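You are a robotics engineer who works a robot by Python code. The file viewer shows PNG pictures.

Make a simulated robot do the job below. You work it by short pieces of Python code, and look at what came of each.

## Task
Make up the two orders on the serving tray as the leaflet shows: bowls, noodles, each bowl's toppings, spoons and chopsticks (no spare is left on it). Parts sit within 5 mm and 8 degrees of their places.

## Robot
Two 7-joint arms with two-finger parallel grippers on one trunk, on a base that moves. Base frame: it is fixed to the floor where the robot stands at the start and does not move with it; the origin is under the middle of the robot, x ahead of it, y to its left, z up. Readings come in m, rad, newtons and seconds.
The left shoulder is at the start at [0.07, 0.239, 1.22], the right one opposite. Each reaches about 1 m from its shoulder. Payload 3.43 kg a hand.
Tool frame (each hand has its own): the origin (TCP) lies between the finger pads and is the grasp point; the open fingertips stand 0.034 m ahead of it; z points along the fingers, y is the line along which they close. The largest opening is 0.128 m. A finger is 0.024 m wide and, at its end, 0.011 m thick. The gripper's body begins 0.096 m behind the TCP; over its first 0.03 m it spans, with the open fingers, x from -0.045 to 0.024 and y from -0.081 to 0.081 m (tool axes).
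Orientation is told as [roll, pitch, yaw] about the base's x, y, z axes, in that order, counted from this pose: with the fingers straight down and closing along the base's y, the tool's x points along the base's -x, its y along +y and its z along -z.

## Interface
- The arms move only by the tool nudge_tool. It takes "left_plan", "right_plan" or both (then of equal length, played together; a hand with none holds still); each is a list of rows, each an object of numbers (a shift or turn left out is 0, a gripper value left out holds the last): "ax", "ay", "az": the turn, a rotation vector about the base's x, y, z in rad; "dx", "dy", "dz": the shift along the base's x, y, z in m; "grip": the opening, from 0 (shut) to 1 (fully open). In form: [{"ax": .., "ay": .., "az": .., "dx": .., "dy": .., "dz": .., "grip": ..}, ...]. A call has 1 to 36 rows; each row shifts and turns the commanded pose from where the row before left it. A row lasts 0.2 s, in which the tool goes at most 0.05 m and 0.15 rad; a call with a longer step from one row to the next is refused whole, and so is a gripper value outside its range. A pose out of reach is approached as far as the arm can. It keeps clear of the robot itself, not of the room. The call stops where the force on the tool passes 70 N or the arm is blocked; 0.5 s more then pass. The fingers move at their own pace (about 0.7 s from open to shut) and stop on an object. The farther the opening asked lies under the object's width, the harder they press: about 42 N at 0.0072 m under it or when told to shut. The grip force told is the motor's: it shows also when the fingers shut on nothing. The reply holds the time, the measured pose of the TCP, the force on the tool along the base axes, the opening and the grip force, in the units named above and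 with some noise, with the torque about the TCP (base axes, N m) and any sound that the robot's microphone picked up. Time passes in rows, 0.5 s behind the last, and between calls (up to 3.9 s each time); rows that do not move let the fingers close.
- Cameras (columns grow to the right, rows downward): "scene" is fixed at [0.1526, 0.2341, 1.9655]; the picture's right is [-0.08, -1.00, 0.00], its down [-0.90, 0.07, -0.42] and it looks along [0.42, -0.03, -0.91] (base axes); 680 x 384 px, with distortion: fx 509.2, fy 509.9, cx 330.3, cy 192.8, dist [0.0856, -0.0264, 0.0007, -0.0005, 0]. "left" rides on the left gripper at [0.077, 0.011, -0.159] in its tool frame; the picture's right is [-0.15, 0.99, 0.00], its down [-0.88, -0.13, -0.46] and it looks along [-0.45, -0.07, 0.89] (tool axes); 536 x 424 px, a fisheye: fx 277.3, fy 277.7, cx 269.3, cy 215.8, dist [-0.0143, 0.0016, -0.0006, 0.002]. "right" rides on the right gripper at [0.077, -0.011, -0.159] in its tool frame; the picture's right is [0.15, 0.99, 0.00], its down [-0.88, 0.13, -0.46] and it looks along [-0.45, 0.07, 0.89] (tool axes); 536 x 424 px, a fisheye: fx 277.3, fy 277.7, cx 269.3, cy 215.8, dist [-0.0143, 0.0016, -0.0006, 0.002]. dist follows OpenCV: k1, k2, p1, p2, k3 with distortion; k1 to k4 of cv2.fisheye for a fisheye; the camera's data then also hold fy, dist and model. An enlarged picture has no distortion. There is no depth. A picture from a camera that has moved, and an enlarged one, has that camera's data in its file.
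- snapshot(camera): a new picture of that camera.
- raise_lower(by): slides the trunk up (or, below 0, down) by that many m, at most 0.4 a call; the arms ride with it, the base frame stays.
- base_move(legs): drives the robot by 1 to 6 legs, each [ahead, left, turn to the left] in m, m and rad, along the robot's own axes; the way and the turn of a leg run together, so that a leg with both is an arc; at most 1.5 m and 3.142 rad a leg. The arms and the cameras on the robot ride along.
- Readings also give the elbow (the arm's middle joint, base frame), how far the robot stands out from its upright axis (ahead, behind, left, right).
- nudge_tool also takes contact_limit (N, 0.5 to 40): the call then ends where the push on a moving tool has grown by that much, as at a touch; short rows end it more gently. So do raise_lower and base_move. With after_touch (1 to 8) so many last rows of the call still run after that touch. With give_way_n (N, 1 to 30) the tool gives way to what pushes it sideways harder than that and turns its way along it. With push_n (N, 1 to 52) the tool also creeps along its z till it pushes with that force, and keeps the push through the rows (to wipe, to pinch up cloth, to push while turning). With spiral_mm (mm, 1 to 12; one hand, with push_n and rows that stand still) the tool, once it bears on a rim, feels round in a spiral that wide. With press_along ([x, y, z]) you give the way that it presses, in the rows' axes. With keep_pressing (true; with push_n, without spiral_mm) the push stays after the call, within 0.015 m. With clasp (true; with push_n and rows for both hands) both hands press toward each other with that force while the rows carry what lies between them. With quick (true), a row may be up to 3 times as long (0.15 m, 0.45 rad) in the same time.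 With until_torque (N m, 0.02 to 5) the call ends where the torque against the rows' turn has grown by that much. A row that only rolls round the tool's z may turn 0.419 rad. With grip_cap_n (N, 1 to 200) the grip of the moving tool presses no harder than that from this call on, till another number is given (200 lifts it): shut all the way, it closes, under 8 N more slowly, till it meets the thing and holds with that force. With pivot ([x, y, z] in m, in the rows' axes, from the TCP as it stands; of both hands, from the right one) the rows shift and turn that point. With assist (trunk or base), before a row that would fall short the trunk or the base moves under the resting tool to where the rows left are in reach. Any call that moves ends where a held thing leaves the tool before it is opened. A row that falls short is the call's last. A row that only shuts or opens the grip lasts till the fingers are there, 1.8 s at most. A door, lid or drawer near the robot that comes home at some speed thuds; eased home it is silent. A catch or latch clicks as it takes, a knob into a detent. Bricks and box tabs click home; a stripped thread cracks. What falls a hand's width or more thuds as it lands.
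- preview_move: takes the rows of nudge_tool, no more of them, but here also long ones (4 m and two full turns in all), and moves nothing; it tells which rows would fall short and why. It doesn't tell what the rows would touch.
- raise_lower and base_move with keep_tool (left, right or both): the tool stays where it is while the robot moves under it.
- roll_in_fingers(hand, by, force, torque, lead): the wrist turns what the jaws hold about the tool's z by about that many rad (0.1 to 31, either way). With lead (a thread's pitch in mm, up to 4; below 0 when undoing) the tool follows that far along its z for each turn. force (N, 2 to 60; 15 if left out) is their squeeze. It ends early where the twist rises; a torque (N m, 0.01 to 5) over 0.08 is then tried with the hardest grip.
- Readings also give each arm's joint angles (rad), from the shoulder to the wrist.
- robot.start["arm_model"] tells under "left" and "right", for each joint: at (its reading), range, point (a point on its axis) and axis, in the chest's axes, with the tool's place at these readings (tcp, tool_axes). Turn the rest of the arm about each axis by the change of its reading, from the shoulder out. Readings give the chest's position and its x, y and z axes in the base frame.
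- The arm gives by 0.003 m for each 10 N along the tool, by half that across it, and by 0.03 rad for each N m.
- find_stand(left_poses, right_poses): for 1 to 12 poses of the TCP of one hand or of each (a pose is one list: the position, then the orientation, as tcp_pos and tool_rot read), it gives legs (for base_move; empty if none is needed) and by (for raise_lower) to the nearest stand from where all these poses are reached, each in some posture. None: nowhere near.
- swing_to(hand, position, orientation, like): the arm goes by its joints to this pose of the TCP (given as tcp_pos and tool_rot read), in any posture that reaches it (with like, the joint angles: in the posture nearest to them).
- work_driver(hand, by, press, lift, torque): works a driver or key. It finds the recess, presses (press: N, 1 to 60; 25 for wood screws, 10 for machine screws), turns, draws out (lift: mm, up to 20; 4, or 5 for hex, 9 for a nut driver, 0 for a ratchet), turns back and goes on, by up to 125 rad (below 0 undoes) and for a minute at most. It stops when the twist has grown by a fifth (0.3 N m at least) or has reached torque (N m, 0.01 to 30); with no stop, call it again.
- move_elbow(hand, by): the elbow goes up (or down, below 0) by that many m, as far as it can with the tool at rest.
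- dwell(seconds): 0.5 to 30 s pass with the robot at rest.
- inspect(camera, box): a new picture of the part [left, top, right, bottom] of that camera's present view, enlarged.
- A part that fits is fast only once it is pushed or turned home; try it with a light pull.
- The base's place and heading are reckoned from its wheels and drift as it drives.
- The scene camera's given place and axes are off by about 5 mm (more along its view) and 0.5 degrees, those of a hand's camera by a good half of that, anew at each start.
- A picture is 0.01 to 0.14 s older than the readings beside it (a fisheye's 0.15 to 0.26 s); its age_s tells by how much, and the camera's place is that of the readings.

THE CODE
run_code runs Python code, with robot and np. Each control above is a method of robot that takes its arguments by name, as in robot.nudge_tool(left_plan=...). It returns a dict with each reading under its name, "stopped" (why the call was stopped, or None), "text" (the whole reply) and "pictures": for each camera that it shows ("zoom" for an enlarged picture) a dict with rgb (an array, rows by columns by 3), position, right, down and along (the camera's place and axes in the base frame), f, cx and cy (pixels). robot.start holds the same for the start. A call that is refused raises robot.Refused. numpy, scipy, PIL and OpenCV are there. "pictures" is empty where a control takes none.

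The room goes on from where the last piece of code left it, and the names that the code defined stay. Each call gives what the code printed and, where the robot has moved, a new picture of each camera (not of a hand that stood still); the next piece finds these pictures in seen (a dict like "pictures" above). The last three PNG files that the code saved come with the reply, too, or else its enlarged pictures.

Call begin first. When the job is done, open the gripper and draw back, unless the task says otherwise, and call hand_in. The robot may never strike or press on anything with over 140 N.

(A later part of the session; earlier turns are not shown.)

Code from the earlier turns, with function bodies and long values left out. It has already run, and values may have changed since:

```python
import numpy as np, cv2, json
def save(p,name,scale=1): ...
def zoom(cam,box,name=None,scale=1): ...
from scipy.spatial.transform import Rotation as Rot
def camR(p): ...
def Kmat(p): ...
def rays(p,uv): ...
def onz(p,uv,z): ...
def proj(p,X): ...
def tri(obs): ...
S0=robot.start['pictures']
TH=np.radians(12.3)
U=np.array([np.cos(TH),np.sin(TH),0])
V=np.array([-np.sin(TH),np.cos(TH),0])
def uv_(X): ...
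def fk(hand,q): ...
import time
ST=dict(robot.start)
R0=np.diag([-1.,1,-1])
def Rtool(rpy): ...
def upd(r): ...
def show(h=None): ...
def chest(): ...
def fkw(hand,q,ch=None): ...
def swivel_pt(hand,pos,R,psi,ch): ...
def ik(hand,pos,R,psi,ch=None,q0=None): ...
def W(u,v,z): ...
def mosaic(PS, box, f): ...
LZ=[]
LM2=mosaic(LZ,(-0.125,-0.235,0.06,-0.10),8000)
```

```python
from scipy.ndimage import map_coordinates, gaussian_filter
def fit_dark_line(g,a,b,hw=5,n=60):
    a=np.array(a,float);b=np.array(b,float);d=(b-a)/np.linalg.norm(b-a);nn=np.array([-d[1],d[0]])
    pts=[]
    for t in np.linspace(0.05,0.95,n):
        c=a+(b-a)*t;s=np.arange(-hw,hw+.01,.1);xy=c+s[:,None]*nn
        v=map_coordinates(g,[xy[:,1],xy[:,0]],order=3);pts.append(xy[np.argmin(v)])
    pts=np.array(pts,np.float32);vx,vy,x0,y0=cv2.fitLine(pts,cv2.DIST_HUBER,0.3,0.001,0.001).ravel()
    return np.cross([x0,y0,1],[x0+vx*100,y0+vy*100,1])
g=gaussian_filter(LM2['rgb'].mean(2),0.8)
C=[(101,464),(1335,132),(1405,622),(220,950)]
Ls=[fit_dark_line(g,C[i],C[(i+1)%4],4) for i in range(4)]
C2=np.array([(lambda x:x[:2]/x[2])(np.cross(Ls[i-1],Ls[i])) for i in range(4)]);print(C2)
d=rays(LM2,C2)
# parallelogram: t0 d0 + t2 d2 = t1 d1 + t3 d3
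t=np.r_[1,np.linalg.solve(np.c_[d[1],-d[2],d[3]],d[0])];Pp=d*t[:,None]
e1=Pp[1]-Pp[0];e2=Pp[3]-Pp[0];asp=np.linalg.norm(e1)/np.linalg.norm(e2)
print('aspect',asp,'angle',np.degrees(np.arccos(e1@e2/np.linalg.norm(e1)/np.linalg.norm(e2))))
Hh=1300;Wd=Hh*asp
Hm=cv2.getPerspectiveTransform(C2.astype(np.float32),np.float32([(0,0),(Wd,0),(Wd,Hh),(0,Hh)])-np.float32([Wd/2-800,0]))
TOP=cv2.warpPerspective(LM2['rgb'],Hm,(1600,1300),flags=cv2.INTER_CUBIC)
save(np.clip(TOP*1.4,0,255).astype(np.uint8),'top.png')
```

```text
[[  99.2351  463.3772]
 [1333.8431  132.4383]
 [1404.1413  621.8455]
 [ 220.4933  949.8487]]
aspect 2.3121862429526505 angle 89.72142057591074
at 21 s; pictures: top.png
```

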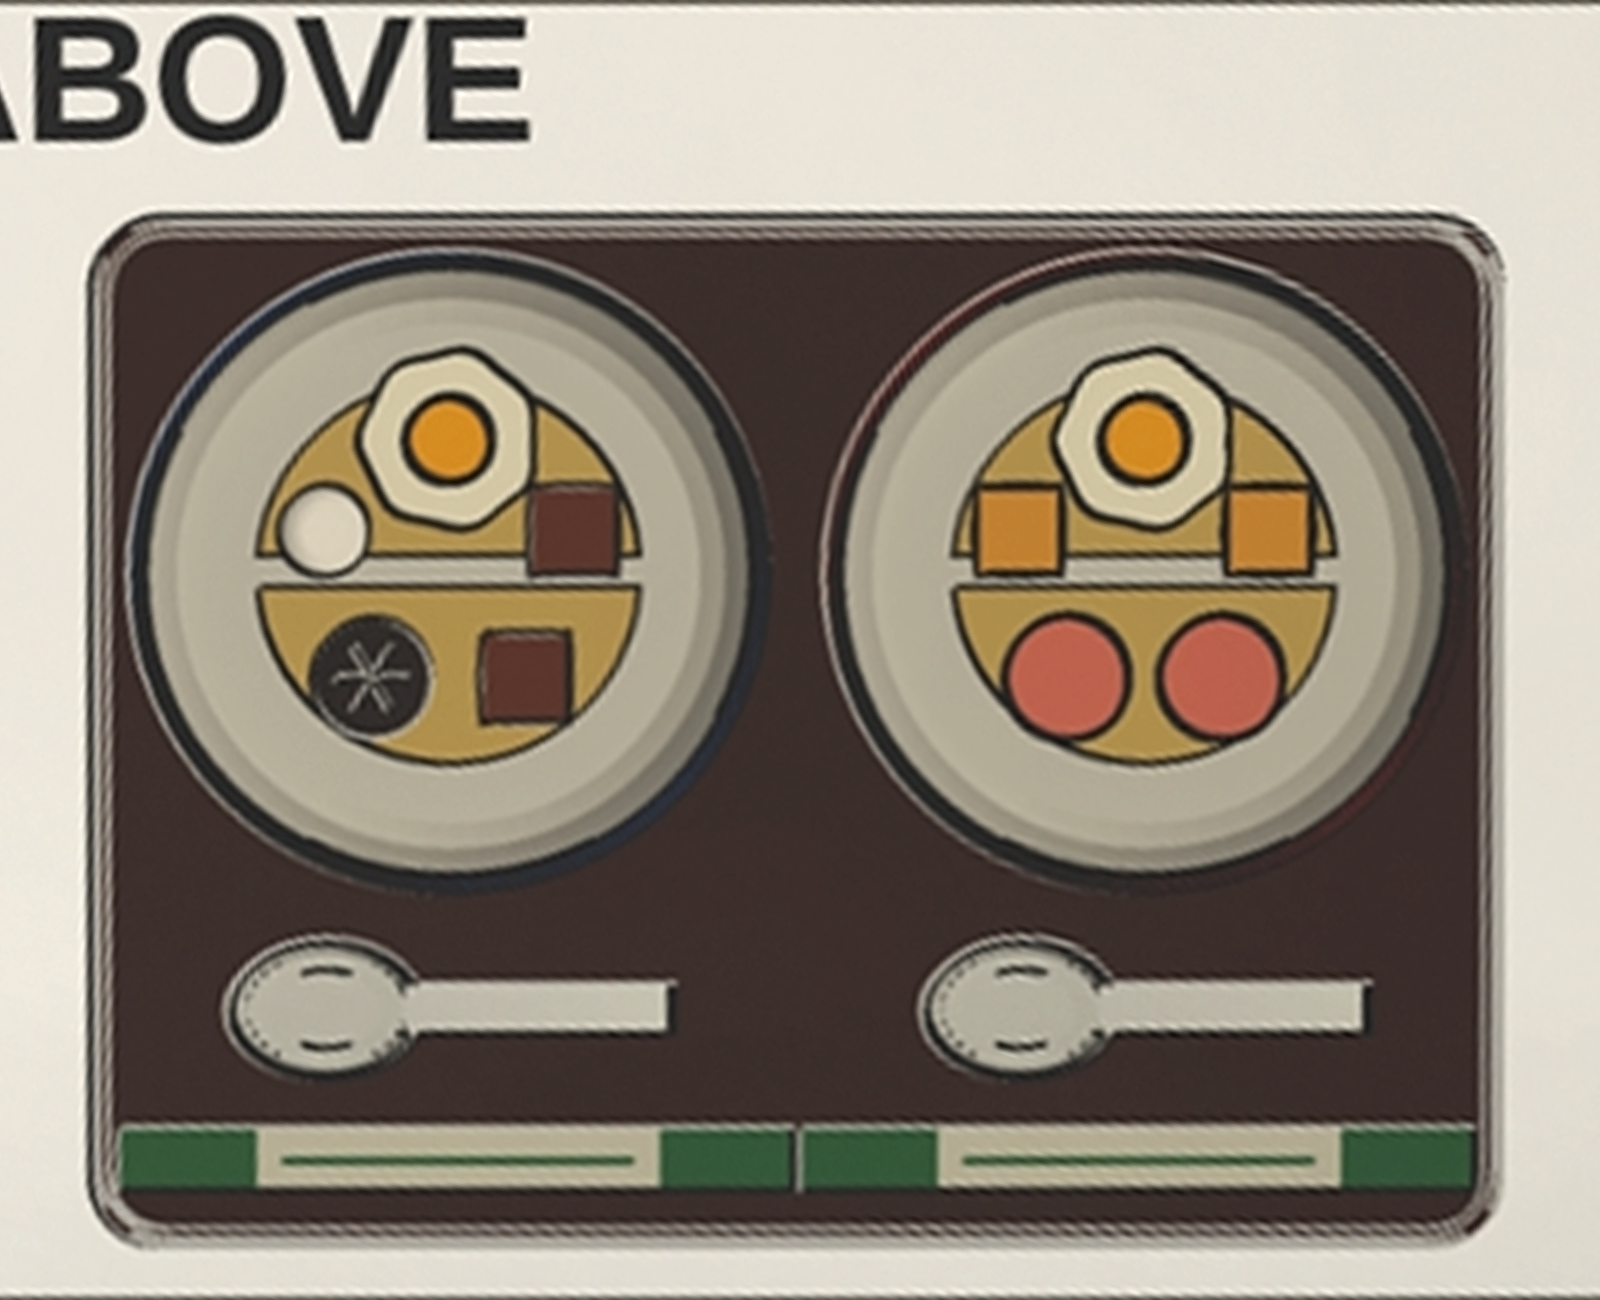

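```python
def gam(p,gm=0.5):
    a=p['rgb'] if isinstance(p,dict) else p
    return (255*(a/255.)**gm).astype(np.uint8)
pr=zoom('right',[20,60,300,330]);save(gam(pr),'a.png',2)
ps=zoom('scene',[430,0,680,300]);save(gam(ps),'b.png',2)
pl=zoom('left',[0,0,300,330]);save(gam(pl),'c.png',2)
```

```text
at 21 s; pictures: a.png, b.png, c.png
```

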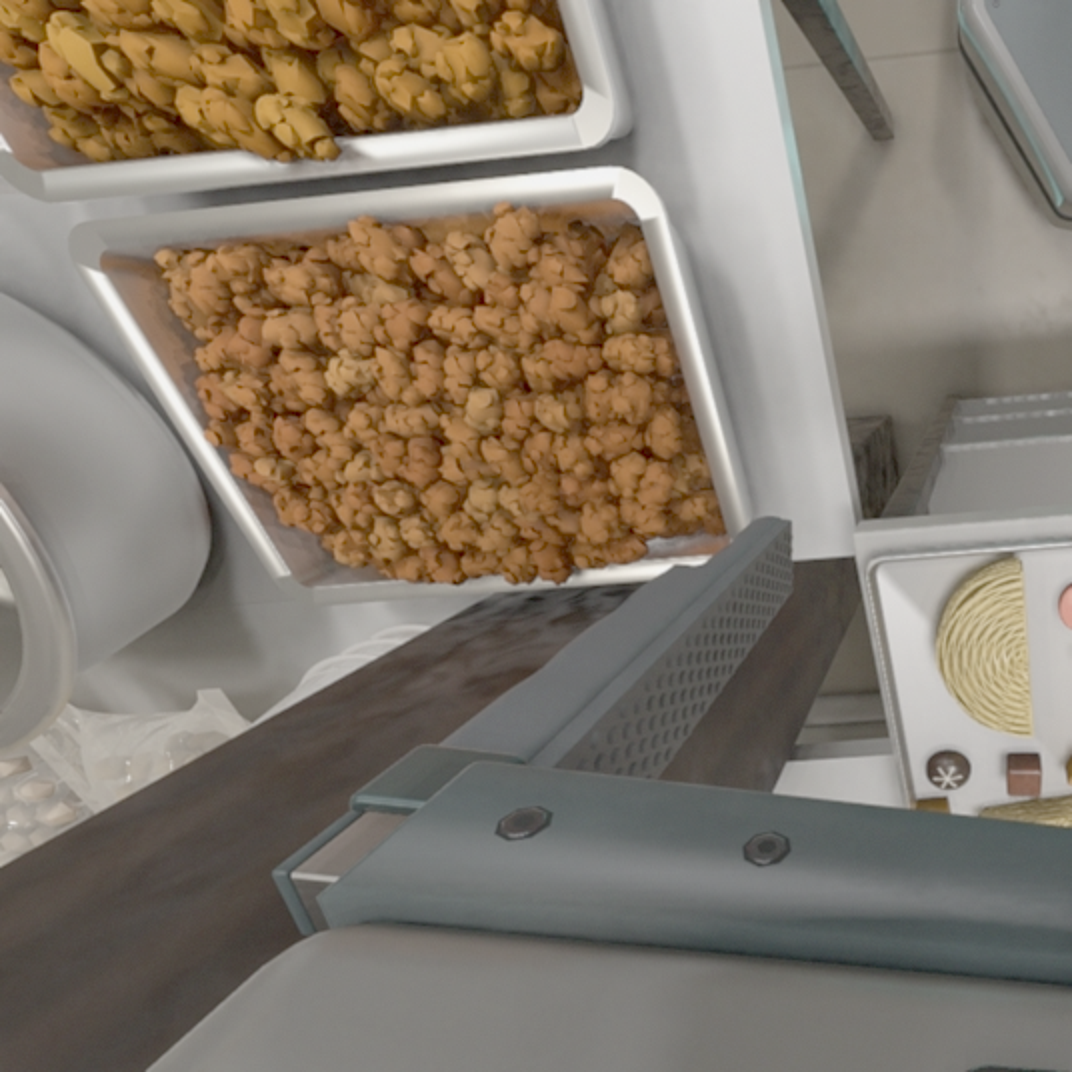

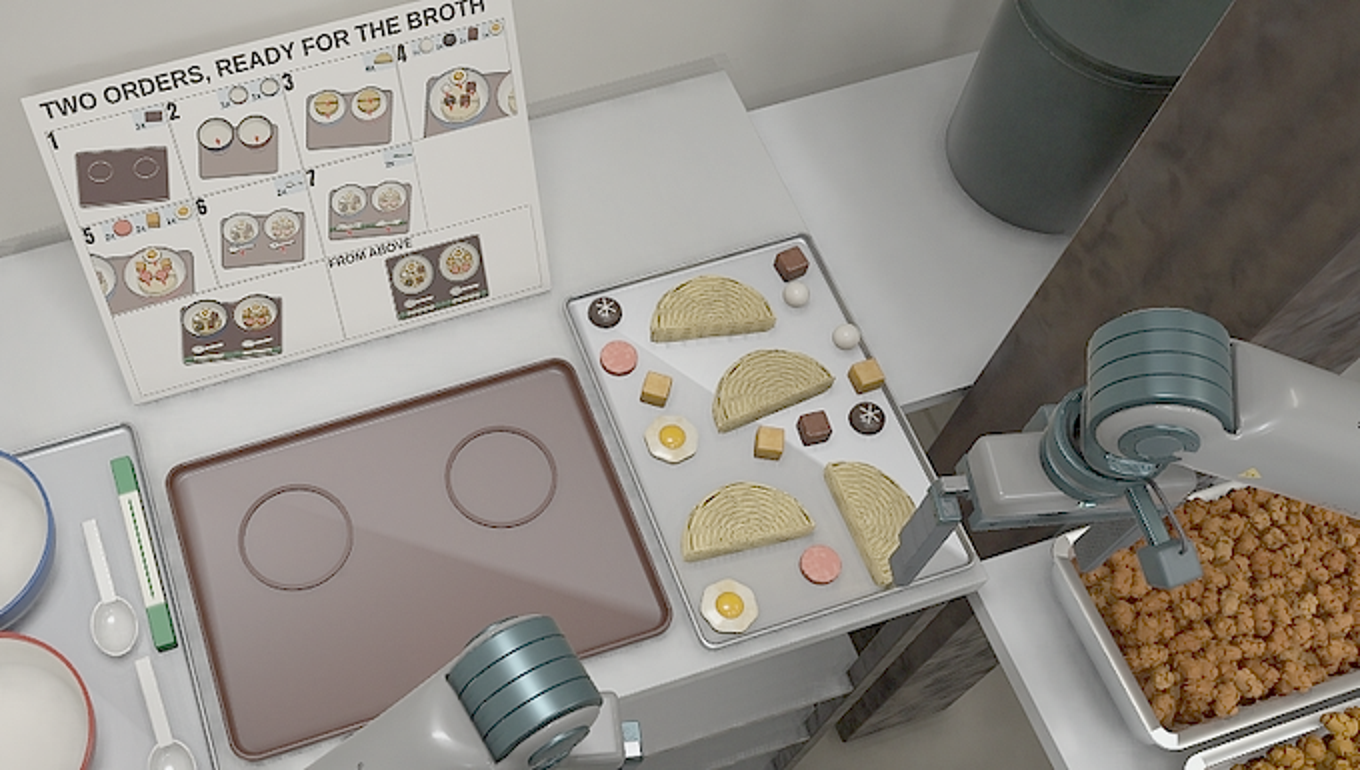

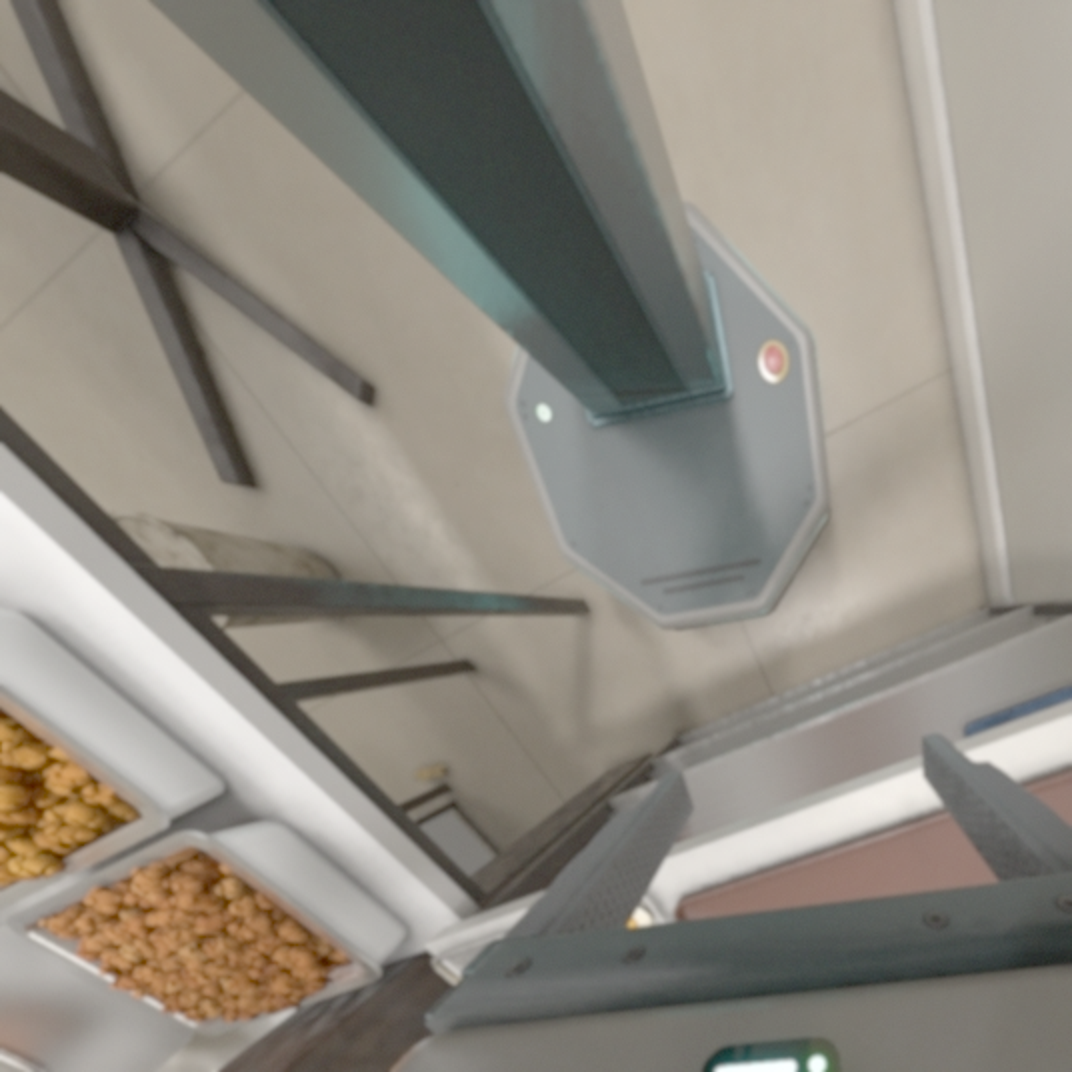

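```python
h=lambda a:np.array(a,float)/2
print('post foot',uv_(onz(pr,h([(890,420)]),0)),uv_(onz(ps,h([(845,740)]),0)))
print('post at counter',uv_(onz(pr,h([(852,558),(795,560)]),0.82)))
print('leg',uv_(onz(pr,h([(885,138)]),0)),uv_(onz(pl,h([(588,607)]),0)))
# far-left vertical edge from two cameras
def vline(obs):
    A=[];b=[]
    for p,q in obs:
        d=rays(p,q)
        for di in d:
            n=np.array([-di[1],di[0]]);n/=np.linalg.norm(n);A.append(n);b.append(n@p['position'][:2])
    return uv_(np.r_[np.linalg.lstsq(np.array(A),np.array(b),rcond=None)[0],0])
print('far edge',vline([(pr,h([(775,790),(858,600)])),(ps,h([(1232,0),(975,388)]))]))
X,e=tri([(pl,h((665,625))),(seen['right'] if 'right' in seen else S0['right'],(300,55))]);print(X,e)
for z in (0.15,0.2,0.25,0.3): print(z,onz(pl,h([(665,625),(765,612),(828,515),(565,555),(512,400),(812,335)]),z)[:,:2].ravel())
print('shelves',uv_(onz(pr,h([(955,400)]),0.15)),uv_(onz(pl,h([(990,608)]),0)))
```

```text
post foot [[ 0.5227 -0.4732  0.    ]] [[ 0.5152 -0.4836  0.    ]]
post at counter [[ 0.5048 -0.3791  0.82  ]
 [ 0.5035 -0.4183  0.82  ]]
leg [[ 0.1072 -0.422   0.    ]] [[ 0.1047 -0.4137  0.    ]]
far edge [ 0.6728 -0.4622  0.    ]
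[ 0.278  -0.1041  0.2461] [0.008770100706746695, 0.008770100706746742]
0.15 [ 0.2668 -0.1391  0.2742  0.1026  0.1131  0.2709  0.0995 -0.3152 -0.1515 -0.3084 -0.1524  0.2731]
0.2 [ 0.2682 -0.1221  0.2752  0.1074  0.1222  0.2672  0.1093 -0.2894 -0.1291 -0.2829 -0.13    0.2694]
0.25 [ 0.2695 -0.1051  0.2762  0.1122  0.1313  0.2636  0.1191 -0.2635 -0.1067 -0.2574 -0.1075  0.2656]
0.3 [ 0.2709 -0.0882  0.2772  0.117   0.1404  0.2599  0.1289 -0.2377 -0.0843 -0.232  -0.085   0.2619]
shelves [[ 0.4802 -0.3407  0.15  ]] [[0.4882 0.5995 0.    ]]
at 21 s; pictures: none, as the robot has not moved
```

```python
def Ryaw(yaw,lean=0):
    return Rot.from_euler('z',TH+np.radians(yaw)).as_matrix()@Rot.from_euler('x',np.radians(lean)).as_matrix()@R0
q0=[1.1,0.3,-1.4,1.5,-2.0,1.4,-1.9]
for cz in (1.30,1.38):
  ch=(W(0.135,0.14,cz),Rot.from_euler('z',TH).as_matrix())
  for nm,tg,R in (('blue',(0.78,0.40,0.92),Ryaw(0,15)),('red',(0.58,0.40,0.92),Ryaw(0,15)),('redup',(0.58,0.35,1.02),Ryaw(0,15)),('chop',(0.77,0.31,0.9),Ryaw(0)),('spoon',(0.6,0.33,0.9),Ryaw(0)),('chop pl',(0.52,0.2,0.89),Ryaw(-90)),('far',(0.84,-0.33,0.89),Ryaw(0)),('far-90',(0.84,-0.33,0.89),Ryaw(-90)),('near',(0.55,-0.3,0.89),Ryaw(0)),('bowl-90',(0.72,0.2,0.92),Ryaw(-90))):
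    print(cz,nm)
    for psi in (40,70,100):
        q,e,pts=ik('right',W(*tg),R,np.radians(psi),ch,q0)
        print('   ',psi,np.round(q,2),round(e,4),np.round(uv_(pts[3]),3))
print(ST['stands out'])
for tg in ((0.30,0.22,0.90),(0.25,0.27,0.75),(0.18,0.30,0.60),(0.12,0.30,0.55)):
    for psi in (0,30,60):
        q,e,pts=ik('left',tg,R0,np.radians(psi));print(tg,psi,np.round(q,2),round(e,4),pts[3])
```

```text
1.3 blue
    40 [ 1.1  -0.39 -0.96  0.69 -2.29  1.46 -2.25] 0.0 [0.552 0.089 1.142]
    70 [ 1.25 -0.33 -1.4   0.69 -1.83  1.29 -2.16] 0.0 [0.576 0.071 1.182]
    100 [ 1.41 -0.34 -1.85  0.69 -1.34  1.09 -2.15] 0.0 [0.587 0.074 1.231]
1.3 red
    40 [ 0.83 -0.23 -1.17  1.53 -2.36  1.73 -1.71] 0.0 [0.512 0.028 1.034]
    70 [ 1.15 -0.16 -1.53  1.53 -2.02  1.4  -1.48] 0.0 [0.582 0.001 1.131]
    100 [ 1.47 -0.21 -1.89  1.53 -1.72  1.02 -1.35] 0.0 [0.61  0.018 1.249]
1.3 redup
    40 [ 0.93 -0.19 -1.05  1.75 -2.22  1.94 -1.6 ] 0.0 [0.544 0.007 1.065]
    70 [ 1.26 -0.06 -1.4   1.75 -1.89  1.55 -1.4 ] 0.0 [ 0.608 -0.041  1.177]
    100 [ 1.61 -0.07 -1.76  1.75 -1.63  1.12 -1.31] 0.0 [ 0.626 -0.04   1.314]
1.3 chop
    40 [ 1.03 -0.3  -0.98  0.88 -2.46  1.72 -2.2 ] 0.0 [0.554 0.051 1.109]
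    70 [ 1.21 -0.22 -1.41  0.88 -1.98  1.53 -2.05] 0.0 [0.587 0.027 1.163]
    100 [ 1.41 -0.24 -1.85  0.88 -1.53  1.29 -2.01] 0.0 [0.603 0.031 1.229]
1.3 spoon
    40 [ 0.83 -0.21 -1.16  1.49 -2.41  1.95 -1.77] 0.0 [0.514 0.02  1.032]
    70 [ 1.14 -0.14 -1.52  1.49 -2.01  1.64 -1.54] 0.0 [ 0.582 -0.008  1.127]
    100 [ 1.45 -0.18 -1.9   1.49 -1.67  1.26 -1.43] 0.0 [0.612 0.009 1.241]
1.3 chop pl
    40 [ 0.78  0.11 -1.27  2.01 -2.27  2.01  0.05] 0.0 [ 0.51  -0.115  1.003]
    70 [ 1.06  0.15 -1.56  2.01 -2.06  1.72  0.25] 0.0 [ 0.574 -0.132  1.091]
    100 [ 1.44  0.08 -1.96  2.01 -1.87  1.27  0.43] 0.0 [ 0.625 -0.103  1.234]
1.3 far
    40 [ 0.97  0.68 -0.78  1.02 -2.16  1.63 -3.  ] 0.0001 [ 0.502 -0.35   1.124]
    70 [ 1.06  0.73 -1.01  1.01 -2.    1.54 -2.95] 0.0 [ 0.504 -0.364  1.15 ]
    100 [ 1.35  0.78 -1.68  1.01 -1.56  1.27 -2.89] 0.0 [ 0.521 -0.377  1.227]
1.3 far-90
    40 [ 0.87  0.56 -0.42  1.02 -2.45  1.76 -1.55] 0.0 [ 0.504 -0.315  1.086]
    70 [ 1.06  0.73 -1.01  1.02 -2.    1.54 -1.38] 0.0 [ 0.504 -0.364  1.15 ]
    100 [ 1.35  0.78 -1.68  1.01 -1.56  1.27 -1.32] 0.0 [ 0.521 -0.377  1.227]
1.3 near
    40 [ 0.06  0.79  0.    2.12 -2.24  2.01 -2.72] 0.0001 [ 0.253 -0.405  1.002]
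    70 [ 0.12  1.05 -0.26  2.12 -2.08  1.74 -2.54] 0.0 [ 0.259 -0.467  1.085]
    100 [ 0.94  1.35 -1.38  2.12 -1.92  1.29 -2.33] 0.0 [ 0.307 -0.51   1.231]
1.3 bowl-90
    40 [ 0.89 -0.01 -0.94  1.46 -2.4   1.97 -0.51] 0.0 [ 0.546 -0.068  1.047]
    70 [ 1.17  0.11 -1.38  1.46 -1.98  1.66 -0.28] 0.0 [ 0.599 -0.115  1.14 ]
    100 [ 1.48  0.1  -1.84  1.46 -1.63  1.28 -0.19] 0.0 [ 0.627 -0.11   1.253]
1.38 blue
    40 [ 1.18 -0.4  -1.56  0.48 -1.71  1.12 -2.29] 0.0029 [0.554 0.097 1.237]
    70 [ 1.18 -0.4  -1.57  0.48 -1.7   1.12 -2.29] 0.0029 [0.554 0.097 1.238]
    100 [ 1.19 -0.4  -1.58  0.48 -1.69  1.12 -2.29] 0.0029 [0.555 0.097 1.239]
1.38 red
    40 [ 0.75 -0.21 -1.24  1.42 -2.42  1.57 -1.78] 0.0 [0.49  0.019 1.087]
    70 [ 1.05 -0.16 -1.61  1.42 -2.09  1.28 -1.54] 0.0 [0.563 0.002 1.173]
    100 [ 1.35 -0.23 -1.98  1.42 -1.79  0.93 -1.39] 0.0 [0.598 0.028 1.279]
1.38 redup
    40 [ 0.82 -0.14 -1.13  1.7  -2.32  1.81 -1.68] 0.0 [ 0.519 -0.012  1.106]
    70 [ 1.16 -0.05 -1.49  1.69 -2.    1.45 -1.44] 0.0 [ 0.593 -0.047  1.213]
    100 [ 1.5  -0.08 -1.86  1.69 -1.74  1.04 -1.31] 0.0 [ 0.623 -0.033  1.343]
1.38 chop
    40 [ 0.97 -0.33 -1.01  0.68 -2.49  1.54 -2.27] 0.0 [0.538 0.067 1.173]
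    70 [ 1.13 -0.29 -1.47  0.68 -2.02  1.39 -2.15] 0.0 [0.565 0.052 1.212]
    100 [ 1.28 -0.3  -1.92  0.68 -1.54  1.2  -2.11] 0.0 [0.581 0.058 1.258]
1.38 spoon
    40 [ 0.75 -0.2  -1.22  1.37 -2.49  1.8  -1.84] 0.0 [0.492 0.013 1.086]
    70 [ 1.04 -0.15 -1.6   1.37 -2.09  1.52 -1.6 ] 0.0 [ 0.562 -0.004  1.17 ]
    100 [ 1.33 -0.21 -1.99  1.37 -1.74  1.17 -1.47] 0.0 [0.598 0.02  1.271]
1.38 chop pl
    40 [ 0.59  0.11 -1.22  1.89 -2.5   1.94 -0.16] 0.0 [ 0.449 -0.117  1.031]
    70 [ 0.96  0.16 -1.65  1.89 -2.19  1.6   0.17] 0.0 [ 0.551 -0.137  1.135]
    100 [ 1.32  0.06 -2.06  1.89 -1.99  1.2   0.4 ] 0.0 [ 0.613 -0.096  1.261]
1.38 far
    40 [ 1.06  0.67 -1.22  0.85 -1.88  1.33 -3.  ] 0.0003 [ 0.514 -0.344  1.217]
    70 [ 1.06  0.68 -1.23  0.84 -1.87  1.32 -3.  ] 0.0001 [ 0.515 -0.344  1.219]
    100 [ 1.21  0.69 -1.63  0.84 -1.59  1.17 -2.98] 0.0 [ 0.529 -0.348  1.256]
1.38 far-90
    40 [ 0.83  0.5  -0.43  0.84 -2.5   1.59 -1.62] 0.0 [ 0.504 -0.294  1.147]
    70 [ 0.98  0.64 -1.    0.84 -2.04  1.4  -1.47] 0.0 [ 0.509 -0.335  1.196]
    100 [ 1.21  0.69 -1.63  0.84 -1.59  1.17 -1.41] 0.0 [ 0.529 -0.348  1.257]
1.38 near
    40 [-0.01  0.58  0.09  1.99 -2.51  1.96 -2.97] 0.0 [ 0.23  -0.336  1.022]
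    70 [ 0.05  0.96 -0.31  1.99 -2.22  1.62 -2.62] 0.0 [ 0.245 -0.445  1.128]
    100 [ 0.65  1.25 -1.21  1.99 -2.05  1.22 -2.36] 0.0 [ 0.309 -0.497  1.257]
1.38 bowl-90
    40 [ 0.81 -0.01 -0.99  1.35 -2.47  1.82 -0.57] 0.0 [ 0.523 -0.069  1.099]
    70 [ 1.08  0.09 -1.44  1.35 -2.06  1.54 -0.34] 0.0 [ 0.581 -0.107  1.182]
    100 [ 1.36  0.06 -1.9   1.35 -1.71  1.2  -0.23] 0.0 [ 0.619 -0.097  1.283]
[0.54, 0.299, 0.548, 0.566]
(0.3, 0.22, 0.9) 0 [-0.2   0.35 -0.35  2.31 -2.86  1.97 -2.6 ] 0.0001 [0.0189 0.377  1.0327]
(0.3, 0.22, 0.9) 30 [-0.17  0.43 -0.42  2.31 -2.81  1.95 -2.51] 0.0 [0.0324 0.4039 1.0414]
(0.3, 0.22, 0.9) 60 [ 0.14  0.76 -0.91  2.31 -2.58  1.72 -2.03] 0.0 [0.1356 0.5147 1.1137]
(0.25, 0.27, 0.75) 0 [-0.36  0.5  -0.41  1.96 -2.86  1.42 -2.6 ] 0.0003 [-0.0357  0.4315  1.0672]
(0.25, 0.27, 0.75) 30 [-0.36  0.5  -0.42  1.96 -2.86  1.42 -2.59] 0.0001 [-0.0344  0.4335  1.068 ]
(0.25, 0.27, 0.75) 60 [-0.25  0.66 -0.65  1.96 -2.8   1.35 -2.38] 0.0 [0.0097 0.4844 1.0892]
(0.18, 0.3, 0.6) 0 [-0.29  0.56 -0.71  1.47 -2.86  0.89 -2.46] 0.0009 [-0.0109  0.4498  1.071 ]
(0.18, 0.3, 0.6) 30 [-0.27  0.58 -0.74  1.47 -2.86  0.89 -2.43] 0.0008 [-0.0062  0.4539  1.0724]
(0.18, 0.3, 0.6) 60 [-0.24  0.6  -0.81  1.47 -2.86  0.88 -2.37] 0.0005 [0.0051 0.4625 1.0754]
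(0.12, 0.3, 0.55) 0 [-0.34  0.48 -0.66  1.26 -2.86  0.71 -2.57] 0.0043 [-0.0357  0.4185  1.0607]
(0.12, 0.3, 0.55) 30 [-0.34  0.48 -0.66  1.26 -2.86  0.71 -2.57] 0.0043 [-0.0349  0.4194  1.0609]
(0.12, 0.3, 0.55) 60 [-0.33  0.49 -0.7   1.26 -2.86  0.7  -2.54] 0.0043 [-0.0304  0.4235  1.0617]
at 21 s; pictures: none, as the robot has not moved
```

```python
def rpy_of(R): return Rot.from_matrix(R@R0).as_euler('xyz')
qa=np.array(ST['left_joint angles'])
WPs=[qa,np.array([-0.1,0.45,-0.55,2.3,-2.5,1.85,-2.0]),np.array([-0.55,0.3,-0.35,2.1,-2.5,1.3,-2.0]),np.array([-0.75,0.2,-0.2,1.7,-2.4,0.7,-2.0]),np.array([-0.72,0.14,-0.1,1.35,-2.3,0.35,-2.0])]
for a,b in zip(WPs[:-1],WPs[1:]):
    for t in (0.33,0.66,1):
        q=a+(b-a)*t;p,R,pts=fkw('left',q)
        print(p,'uv',uv_(p),'elb',pts[3],uv_(pts[3])[1].round(3),'z',R[:,2].round(2),'x',R[:,0].round(2))
```

```text
[0.3389 0.1637 0.9595] uv [0.366  0.0878 0.9595] elb [0.1705 0.446  1.0735] 0.399 z [-0.05 -0.1  -0.99] x [-1.   -0.08  0.06]
[0.3065 0.1462 0.9344] uv [0.3306 0.0775 0.9344] elb [0.1176 0.4282 1.0536] 0.393 z [-0.1  -0.18 -0.98] x [-0.98 -0.16  0.13]
[0.2705 0.1338 0.9104] uv [0.2928 0.0731 0.9104] elb [0.0591 0.4096 1.0422] 0.388 z [-0.13 -0.26 -0.96] x [-0.95 -0.26  0.2 ]
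[0.2408 0.1056 0.876 ] uv [0.2578 0.0519 0.876 ] elb [0.0002 0.3916 1.0409] 0.383 z [-0.14 -0.39 -0.91] x [-0.89 -0.36  0.29]
[0.2081 0.0871 0.8437] uv [0.2218 0.0408 0.8437] elb [-0.0591  0.3734  1.0493] 0.377 z [-0.11 -0.5  -0.86] x [-0.8  -0.47  0.37]
[0.1691 0.0792 0.8118] uv [0.1821 0.0413 0.8118] elb [-0.1189  0.3545  1.0682] 0.372 z [-0.05 -0.56 -0.82] x [-0.68 -0.58  0.44]
[0.1556 0.0856 0.7673] uv [0.1703 0.0505 0.7673] elb [-0.1441  0.3423  1.0786] 0.365 z [ 0.03 -0.59 -0.81] x [-0.56 -0.68  0.47]
[0.1319 0.1027 0.7229] uv [0.1507 0.0723 0.7229] elb [-0.1687  0.33    1.091 ] 0.358 z [ 0.11 -0.57 -0.82] x [-0.41 -0.78  0.48]
[0.0941 0.1308 0.6797] uv [0.1198 0.1078 0.6797] elb [-0.193   0.3173  1.1059] 0.351 z [ 0.2  -0.5  -0.84] x [-0.24 -0.86  0.46]
[0.0881 0.1557 0.647 ] uv [0.1192 0.1334 0.647 ] elb [-0.1905  0.31    1.1022] 0.343 z [ 0.25 -0.44 -0.86] x [-0.13 -0.9   0.42]
[0.0767 0.1831 0.6167] uv [0.1139 0.1625 0.6167] elb [-0.1878  0.3027  1.0987] 0.336 z [ 0.29 -0.37 -0.88] x [-0.02 -0.93  0.38]
[0.0588 0.2129 0.5886] uv [0.1028 0.1955 0.5886] elb [-0.185   0.2951  1.0952] 0.328 z [ 0.32 -0.28 -0.91] x [ 0.1  -0.94  0.32]
at 21 s; pictures: none, as the robot has not moved
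```

```python
WPs=[qa,np.array([-0.1,0.42,-0.4,2.3,-2.7,1.85,-2.4]),np.array([-0.5,0.28,-0.15,2.1,-2.8,1.35,-2.6]),np.array([-0.72,0.18,-0.02,1.7,-2.8,0.75,-2.6]),np.array([-0.72,0.12,0.0,1.35,-2.75,0.4,-2.6])]
for a,b in zip(WPs[:-1],WPs[1:]):
    for t in (0.5,1):
        q=a+(b-a)*t;p,R,pts=fkw('left',q)
        print(p,'uv',uv_(p),'elb',pts[3],uv_(pts[3])[1].round(3),'z',R[:,2].round(2),'x',R[:,0].round(2))
```

```text
[0.3635 0.1723 0.9564] uv [0.3918 0.0909 0.9564] elb [0.1455 0.4329 1.0604] 0.392 z [ 0.05 -0.11 -0.99] x [-1.   -0.03 -0.04]
[0.3452 0.1904 0.9194] uv [0.3779 0.1125 0.9194] elb [0.061  0.4017 1.0388] 0.379 z [ 0.09 -0.14 -0.99] x [-0.99 -0.09 -0.07]
[0.3158 0.1932 0.8559] uv [0.3497 0.1215 0.8559] elb [-0.0191  0.3772  1.0394] 0.373 z [ 0.12 -0.21 -0.97] x [-0.98 -0.2  -0.07]
[0.263  0.2183 0.7934] uv [0.3035 0.1573 0.7934] elb [-0.099   0.3523  1.058 ] 0.365 z [ 0.15 -0.21 -0.96] x [-0.95 -0.3  -0.08]
[0.2122 0.2409 0.7176] uv [0.2587 0.1902 0.7176] elb [-0.142   0.3336  1.0749] 0.356 z [ 0.19 -0.2  -0.96] x [-0.89 -0.45 -0.08]
[0.1306 0.2725 0.6544] uv [0.1856 0.2384 0.6544] elb [-0.1828  0.3146  1.0974] 0.346 z [ 0.22 -0.14 -0.96] x [-0.8  -0.59 -0.1 ]
[0.0918 0.2783 0.6116] uv [0.149  0.2524 0.6116] elb [-0.1842  0.3023  1.0958] 0.335 z [ 0.24 -0.12 -0.96] x [-0.75 -0.66 -0.1 ]
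[0.0448 0.2837 0.576 ] uv [0.1042 0.2676 0.576 ] elb [-0.1853  0.2899  1.0946] 0.323 z [ 0.24 -0.08 -0.97] x [-0.69 -0.72 -0.11]
at 21 s; pictures: none, as the robot has not moved
```

```python
r=upd(robot.nudge_tool(left_plan=[dict(grip=0.1)]))
for q in WPs[1:]:
    p,R,pts=fkw('left',q)
    try:
        r=upd(robot.swing_to(hand='left',position=list(map(float,p)),orientation=list(map(float,rpy_of(R))),like=list(map(float,q))))
    except robot.Refused as e:
        print('refused',e);break
    show('left');print(ST['stands out'])
    if r['stopped']: break
```

```text
left tcp [0.3446 0.1902 0.9195] uv [0.3772 0.1124] rot [-0.15  -0.072  0.094] F [-0.7, 0.4, -0.4] op 0.013 0.1 elbow uv [0.1618 0.4029 1.0481] q [-0.068, 0.489, -0.469, 2.309, -2.656, 1.812, -2.311] stop None
[0.54, 0.299, 0.509, 0.566]
left tcp [0.2623 0.2183 0.7934] uv [0.3028 0.1574] rot [-0.254 -0.084  0.303] F [-0.2, 0.9, -0.4] op 0.013 0.1 elbow uv [-0.0088  0.3903  1.062 ] q [-0.49, 0.349, -0.213, 2.105, -2.789, 1.319, -2.519] stop None
[0.54, 0.299, 0.452, 0.566]
left tcp [0.1293 0.2722 0.6542] uv [0.1843 0.2384] rot [-0.248 -0.102  0.627] F [0.6, 0.1, -0.9] op 0.013 0.1 elbow uv [-0.1085  0.3611  1.0992] q [-0.724, 0.216, -0.063, 1.703, -2.824, 0.73, -2.534] stop None
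[0.54, 0.299, 0.392, 0.566]
left tcp [0.0434 0.2832 0.5778] uv [0.1027 0.2675] rot [-0.24  -0.115  0.806] F [-0.7, -0.4, 0.6] op 0.013 0.0 elbow uv [-0.1202  0.3354  1.097 ] q [-0.723, 0.147, -0.038, 1.351, -2.779, 0.38, -2.534] stop None
[0.54, 0.299, 0.358, 0.566]
at 30 s; pictures: scene, left
```

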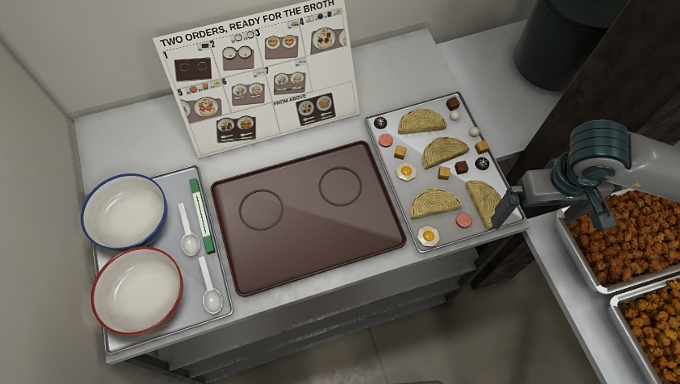

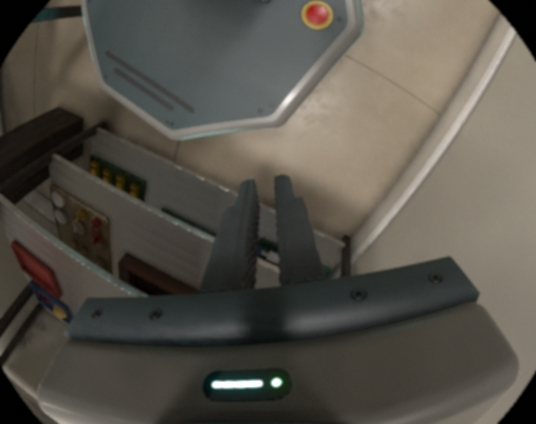

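```python
tgt=W(0.0,0.16,0)
r=upd(robot.base_move(legs=[[float(tgt[0]),float(tgt[1]),0.0],[0,0,float(TH-0.002)]]));print(ST['robot x, y, heading'],r['stopped']);show()
r=upd(robot.base_move(legs=[[0.135,0,0]]));print(ST['robot x, y, heading'],r['stopped']);show()
print(uv_(np.r_[ST['robot x, y, heading'][:2],0]))
```

```text
[-0.0343, 0.1543, 0.209] None
left tcp [-0.0515  0.4367  0.5775] uv [0.0427 0.4376] rot [-0.236 -0.115  1.015] F [-0.3, -0.3, -0.7] op 0.013 0.0 elbow uv [-0.1883  0.4562  1.0974] q [-0.723, 0.145, -0.038, 1.351, -2.78, 0.382, -2.534] stop None
right tcp [0.4824 0.0786 1.0741] uv [ 0.4881 -0.026 ] rot [0.    0.002 0.21 ] F [0.1, -0.1, -0.2] op 0.1281 0.0 elbow uv [ 0.364  -0.3305  1.2433] q [0.956, 0.677, -1.147, 2.108, -1.974, 1.81, -1.862] stop None
[0.0966, 0.1793, 0.213] None
left tcp [0.0788 0.4649 0.5761] uv [0.176  0.4374] rot [-0.238 -0.113  1.015] F [0.4, 0.2, 0.2] op 0.013 0.0 elbow uv [-0.0516  0.4528  1.0973] q [-0.723, 0.145, -0.038, 1.351, -2.78, 0.382, -2.534] stop None
right tcp [0.6112 0.1073 1.0745] uv [ 0.62   -0.0254] rot [0.    0.002 0.21 ] F [-0.3, 0.2, -0.1] op 0.1281 0.0 elbow uv [ 0.4949 -0.3321  1.2428] q [0.956, 0.679, -1.145, 2.108, -1.974, 1.81, -1.862] stop None
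[0.1326 0.1546 0.    ]
at 34 s; pictures: scene, right, left
```

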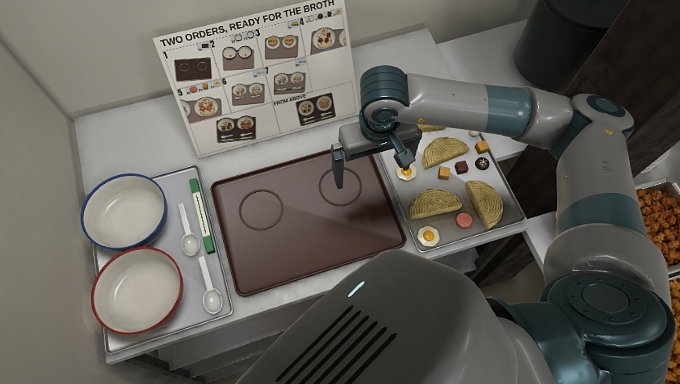

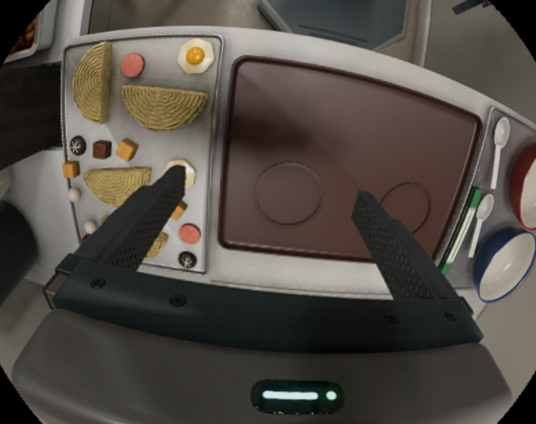

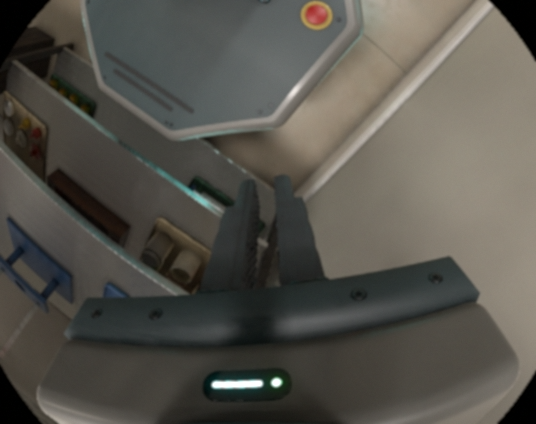

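```python
H='right'
def pose():
    return np.array(ST[H+'_tcp_pos']),Rtool(ST[H+'_tool_rot'])
def post_gap(pts):
    g=[]
    for a,b in ((pts[1],pts[3]),(pts[3],pts[5])):
        for t in np.linspace(0,1,8):
            u,v,z=uv_(a+(b-a)*t); g.append(np.hypot(max(0.505-u,0,u-0.68),max(v+0.455,0))-0.085)
    return min(g)
def gap(): return post_gap(fkw(H,ST[H+'_joint angles'])[2])
def nud(rows,**kw):
    r=upd(robot.nudge_tool(right_plan=rows,**kw))
    if r['stopped']: print('STOPPED:',r['stopped'])
    for l in r['text'].split('\n'):
        if any(w in l.lower() for w in ('sound','heard','short','thud','click')): print('  >>',l)
    return r
def rows_for(dp,rv,step=0.03,astep=0.1,ease=True):
    n=int(max(1,np.ceil(max(np.linalg.norm(dp)/step,np.linalg.norm(rv)/astep))))
    w=np.ones(n)
    if ease and n>=2: w=np.r_[0.4,np.ones(n-1),0.4,0.2]
    w=w/w.sum()
    return [dict(dx=float(dp[0]*k),dy=float(dp[1]*k),dz=float(dp[2]*k),ax=float(rv[0]*k),ay=float(rv[1]*k),az=float(rv[2]*k)) for k in w]
def goto(pos,R=None,step=0.03,astep=0.1,fine=0,chunk=0.15,**kw):
    pos=np.array(pos,float);p0,Rc=pose();R=Rc if R is None else R
    dp=pos-p0;rv=Rot.from_matrix(R@Rc.T).as_rotvec()
    m=int(max(1,np.ceil(np.linalg.norm(dp)/min(chunk,step*30)),np.ceil(np.linalg.norm(rv)/min(0.9,astep*30))))
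    for i in range(m):
        r=nud(rows_for(dp/m,rv/m,step,astep),**kw)
        if r['stopped']: return False
        if gap()<0.015: print('POST GAP',gap());raise RuntimeError('post')
    for i in range(fine):
        p0,Rc=pose();dp=pos-p0;rv=Rot.from_matrix(R@Rc.T).as_rotvec()
        if np.linalg.norm(dp)<0.0006 and np.linalg.norm(rv)<0.005: break
        if np.linalg.norm(dp)>0.01: print('FAR OFF',dp);return False
        r=nud(rows_for(dp,rv,step,astep),**kw)
    return True
def sh():
    p,R=pose();e=Rot.from_matrix(Rot.from_euler('z',-TH).as_matrix()@R@R0).as_euler('xyz',degrees=True)
    print('uvz',uv_(p),'rpy',e.round(1),'F',ST[H+'_ft_force'],'T',ST[H+'_ft_torque'],'op',ST[H+'_opening'],ST[H+'_gripper_force'],'elb',uv_(ST[H+'_elbow']).round(3),'gap %.3f'%gap(),'q',np.round(ST[H+'_joint angles'],2),'cz %.3f'%ST['chest position'][2])
print(gap())
goto(W(0.64,0.05,1.03),Ryaw(0),fine=2);sh()
r=upd(robot.raise_lower(by=-0.12,keep_tool='right'));sh();show('left')
for i in range(4):
    r=upd(robot.snapshot(camera='right'));print(r['text'][:200]);print(r['pictures']['right']['position'],r['pictures']['right']['along'])
```

```text
0.037857832296452024
uvz [0.6397 0.0517 1.0306] rpy [0.3 0.1 0.2] F [0.6, 0.3, -0.5] T [0.04, 0.01, 0.03] op 0.1281 0.0 elb [ 0.53  -0.266  1.228] gap 0.101 q [ 0.98  0.51 -1.28  1.95 -2.05  1.73 -1.82] cz 1.437
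uvz [0.64   0.0515 1.0309] rpy [0.3 0.1 0.2] F [-0.1, -0.1, -0.1] T [-0.02, 0.04, -0.02] op 0.1281 0.1 elb [ 0.562 -0.262  1.166] gap 0.107 q [ 1.14  0.49 -1.16  2.05 -1.83  1.9  -1.72] cz 1.318
left tcp [0.0802 0.4647 0.4566] uv [0.1774 0.4369] rot [-0.238 -0.113  1.015] F [-0.4, 0.1, -0.7] op 0.013 0.1 elbow uv [-0.0539  0.4557  0.9774] q [-0.721, 0.148, -0.042, 1.347, -2.78, 0.379, -2.529] stop None
taken
[0.5413 0.1577 1.1913] [ 0.4233  0.1681 -0.8903]
taken
[0.5413 0.1577 1.1913] [ 0.4233  0.1681 -0.8903]
taken
[0.5413 0.1577 1.1913] [ 0.4233  0.1681 -0.8903]
taken
[0.5413 0.1577 1.1913] [ 0.4233  0.1681 -0.8903]
at 39 s; pictures: scene, right, left
```

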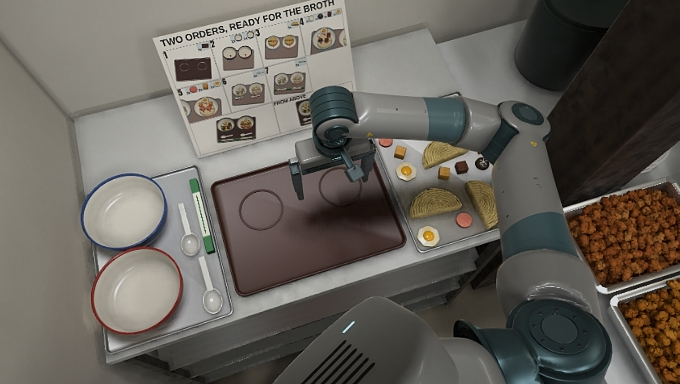

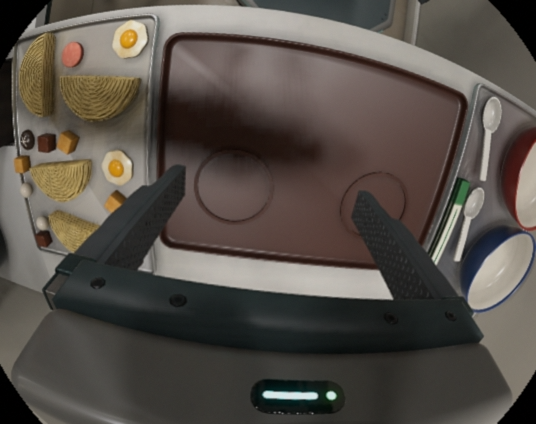

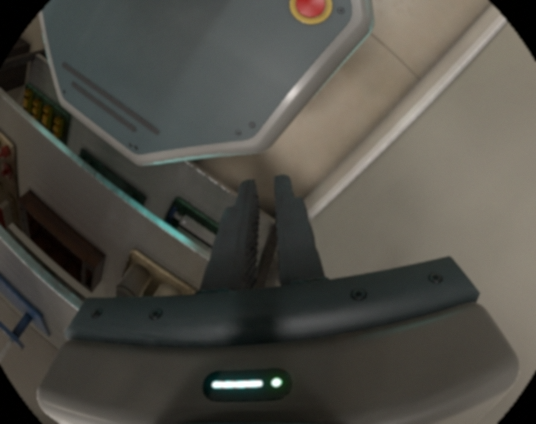

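```python
CAL={'scene':np.zeros(6),'right':np.zeros(6)}
def cor(p,cam=None,cal=None):
    cam=cam or p['cam'];c=CAL[cam] if cal is None else cal
    q=dict(p);Rc=camR(p).T
    q['position']=np.array(p['position'])+Rc@c[3:6];Rn=Rc@Rot.from_rotvec(c[:3]).as_matrix()
    q['right'],q['down'],q['along']=Rn[:,0],Rn[:,1],Rn[:,2]
    return q
def snap(cam):
    p=dict(robot.snapshot(camera=cam)['pictures'][cam]);p['cam']=cam;return p
def zm(cam,box):
    p=dict(robot.inspect(camera=cam,box=[int(round(b)) for b in box])['pictures']['zoom']);p['cam']=cam;return p
def Wn(u,v,z): 
    u=np.asarray(u,float);v=np.asarray(v,float)
    return u[...,None]*U+v[...,None]*V+np.asarray(z,float)[...,None]*np.array([0,0,1.])
def cover(cam,reg,z,tile=None):
    u0,u1,v0,v1=reg;p=snap(cam);h,w=p['rgb'].shape[:2]
    uu,vv=np.meshgrid(np.linspace(u0,u1,7),np.linspace(v0,v1,7))
    q=proj(cor(p),Wn(uu.ravel(),vv.ravel(),z))
    x0,y0=np.maximum(q.min(0)-4,0);x1,y1=np.minimum(q.max(0)+4,[w,h])
    tw,thh=tile or ((113,64) if cam=='scene' else (130,130))
    nx=int(max(1,np.ceil((x1-x0-tw)/(tw*0.85))+1));ny=int(max(1,np.ceil((y1-y0-thh)/(thh*0.85))+1))
    xs=np.linspace(x0,x1-tw,nx) if nx>1 else [(x0+x1-tw)/2];ys=np.linspace(y0,y1-thh,ny) if ny>1 else [(y0+y1-thh)/2]
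    out=[]
    for y in ys:
        for x in xs:
            x_=np.clip(x,0,w-tw);y_=np.clip(y,0,h-thh)
            out.append(zm(cam,[x_,y_,x_+tw,y_+thh]))
    return out
def ortho(PS,reg,z,res):
    u0,u1,v0,v1=reg;Hh=int(round((u1-u0)/res));Wd=int(round((v1-v0)/res))
    gx,gy=np.meshgrid(np.arange(Wd),np.arange(Hh));X=Wn(u1-gy.ravel()*res,v1-gx.ravel()*res,z)
    acc=np.zeros((Hh,Wd,3));wt=np.zeros((Hh,Wd))
    for p in PS:
        pc=cor(p);q=proj(pc,X).reshape(Hh,Wd,2).astype(np.float32);h,w=p['rgb'].shape[:2]
        m=np.clip(np.minimum(np.minimum(q[...,0]-1,w-2-q[...,0]),np.minimum(q[...,1]-1,h-2-q[...,1])),0,30)
        m=m*(((X-pc['position'])@pc['along']).reshape(Hh,Wd)>0) if 'model' not in p else m
        if m.max()==0: continue
        acc+=cv2.remap(p['rgb'],q[...,0],q[...,1],cv2.INTER_CUBIC)*m[...,None];wt+=m
    return dict(img=np.clip(acc/np.maximum(wt,1e-6)[...,None],0,255).astype(np.uint8),reg=reg,z=z,res=res)
def o2uv(o,xy): xy=np.array(xy,float);return np.stack([o['reg'][1]-xy[...,1]*o['res'],o['reg'][3]-xy[...,0]*o['res']],-1)
def uv2o(o,uv): uv=np.array(uv,float);return np.stack([(o['reg'][3]-uv[...,1])/o['res'],(o['reg'][1]-uv[...,0])/o['res']],-1)
def oshow(o,name,tick=0.02,gm=0.8,polys=(),ret=False):
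    im=np.ascontiguousarray(gam(o['img'],gm));u0,u1,v0,v1=o['reg']
    for u in np.arange(np.ceil(u0/tick)*tick,u1,tick):
        y=int(round((u1-u)/o['res']));cv2.line(im,(0,y),(10,y),(0,255,255),1);cv2.putText(im,'%d'%round(u*1000),(12,y+4),0,0.4,(0,255,255),1,cv2.LINE_AA)
    for v in np.arange(np.ceil(v0/tick)*tick,v1,tick):
        x=int(round((v1-v)/o['res']));cv2.line(im,(x,0),(x,10),(0,255,255),1);cv2.putText(im,'%d'%round(v*1000),(x-12,22),0,0.4,(0,255,255),1,cv2.LINE_AA)
    for pl in polys:
        col=(0,255,0)
        if isinstance(pl,tuple): pl,col=pl
        cv2.polylines(im,[np.round(uv2o(o,pl)*16).astype(np.int32)],True,col,1,cv2.LINE_AA,4)
    if ret: return im
    save(im,name+'.png')
goto(W(0.47,-0.05,1.03),Ryaw(0));sh()
goto(W(0.40,-0.20,1.03),Ryaw(0));sh()
t=time.time()
SC0=cover('scene',(0.46,0.92,-0.40,0.62),0.86);print(len(SC0),time.time()-t)
o=ortho(SC0,(0.45,0.92,-0.40,0.63),0.86,0.00065);oshow(o,'a',0.05);print(time.time()-t)
```

```text
>> right hand out of reach, approached as far as the arm can: row 4 (row 4: joint 4 at its end (1 is at the shoulder); short by 0.025 m and 0.0 rad)
POST GAP 0.007560635436501387
Traceback (most recent call last):
  File "code24", line 55, in <module>
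    goto(W(0.47,-0.05,1.03),Ryaw(0));sh()
    ~~~~^^^^^^^^^^^^^^^^^^^^^^^^^^^^
  File "code23", line 31, in goto
    if gap()<0.015: print('POST GAP',gap());raise RuntimeError('post')
                                            ^^^^^^^^^^^^^^^^^^^^^^^^^^
RuntimeError: post
at 42 s; pictures: scene, right
```

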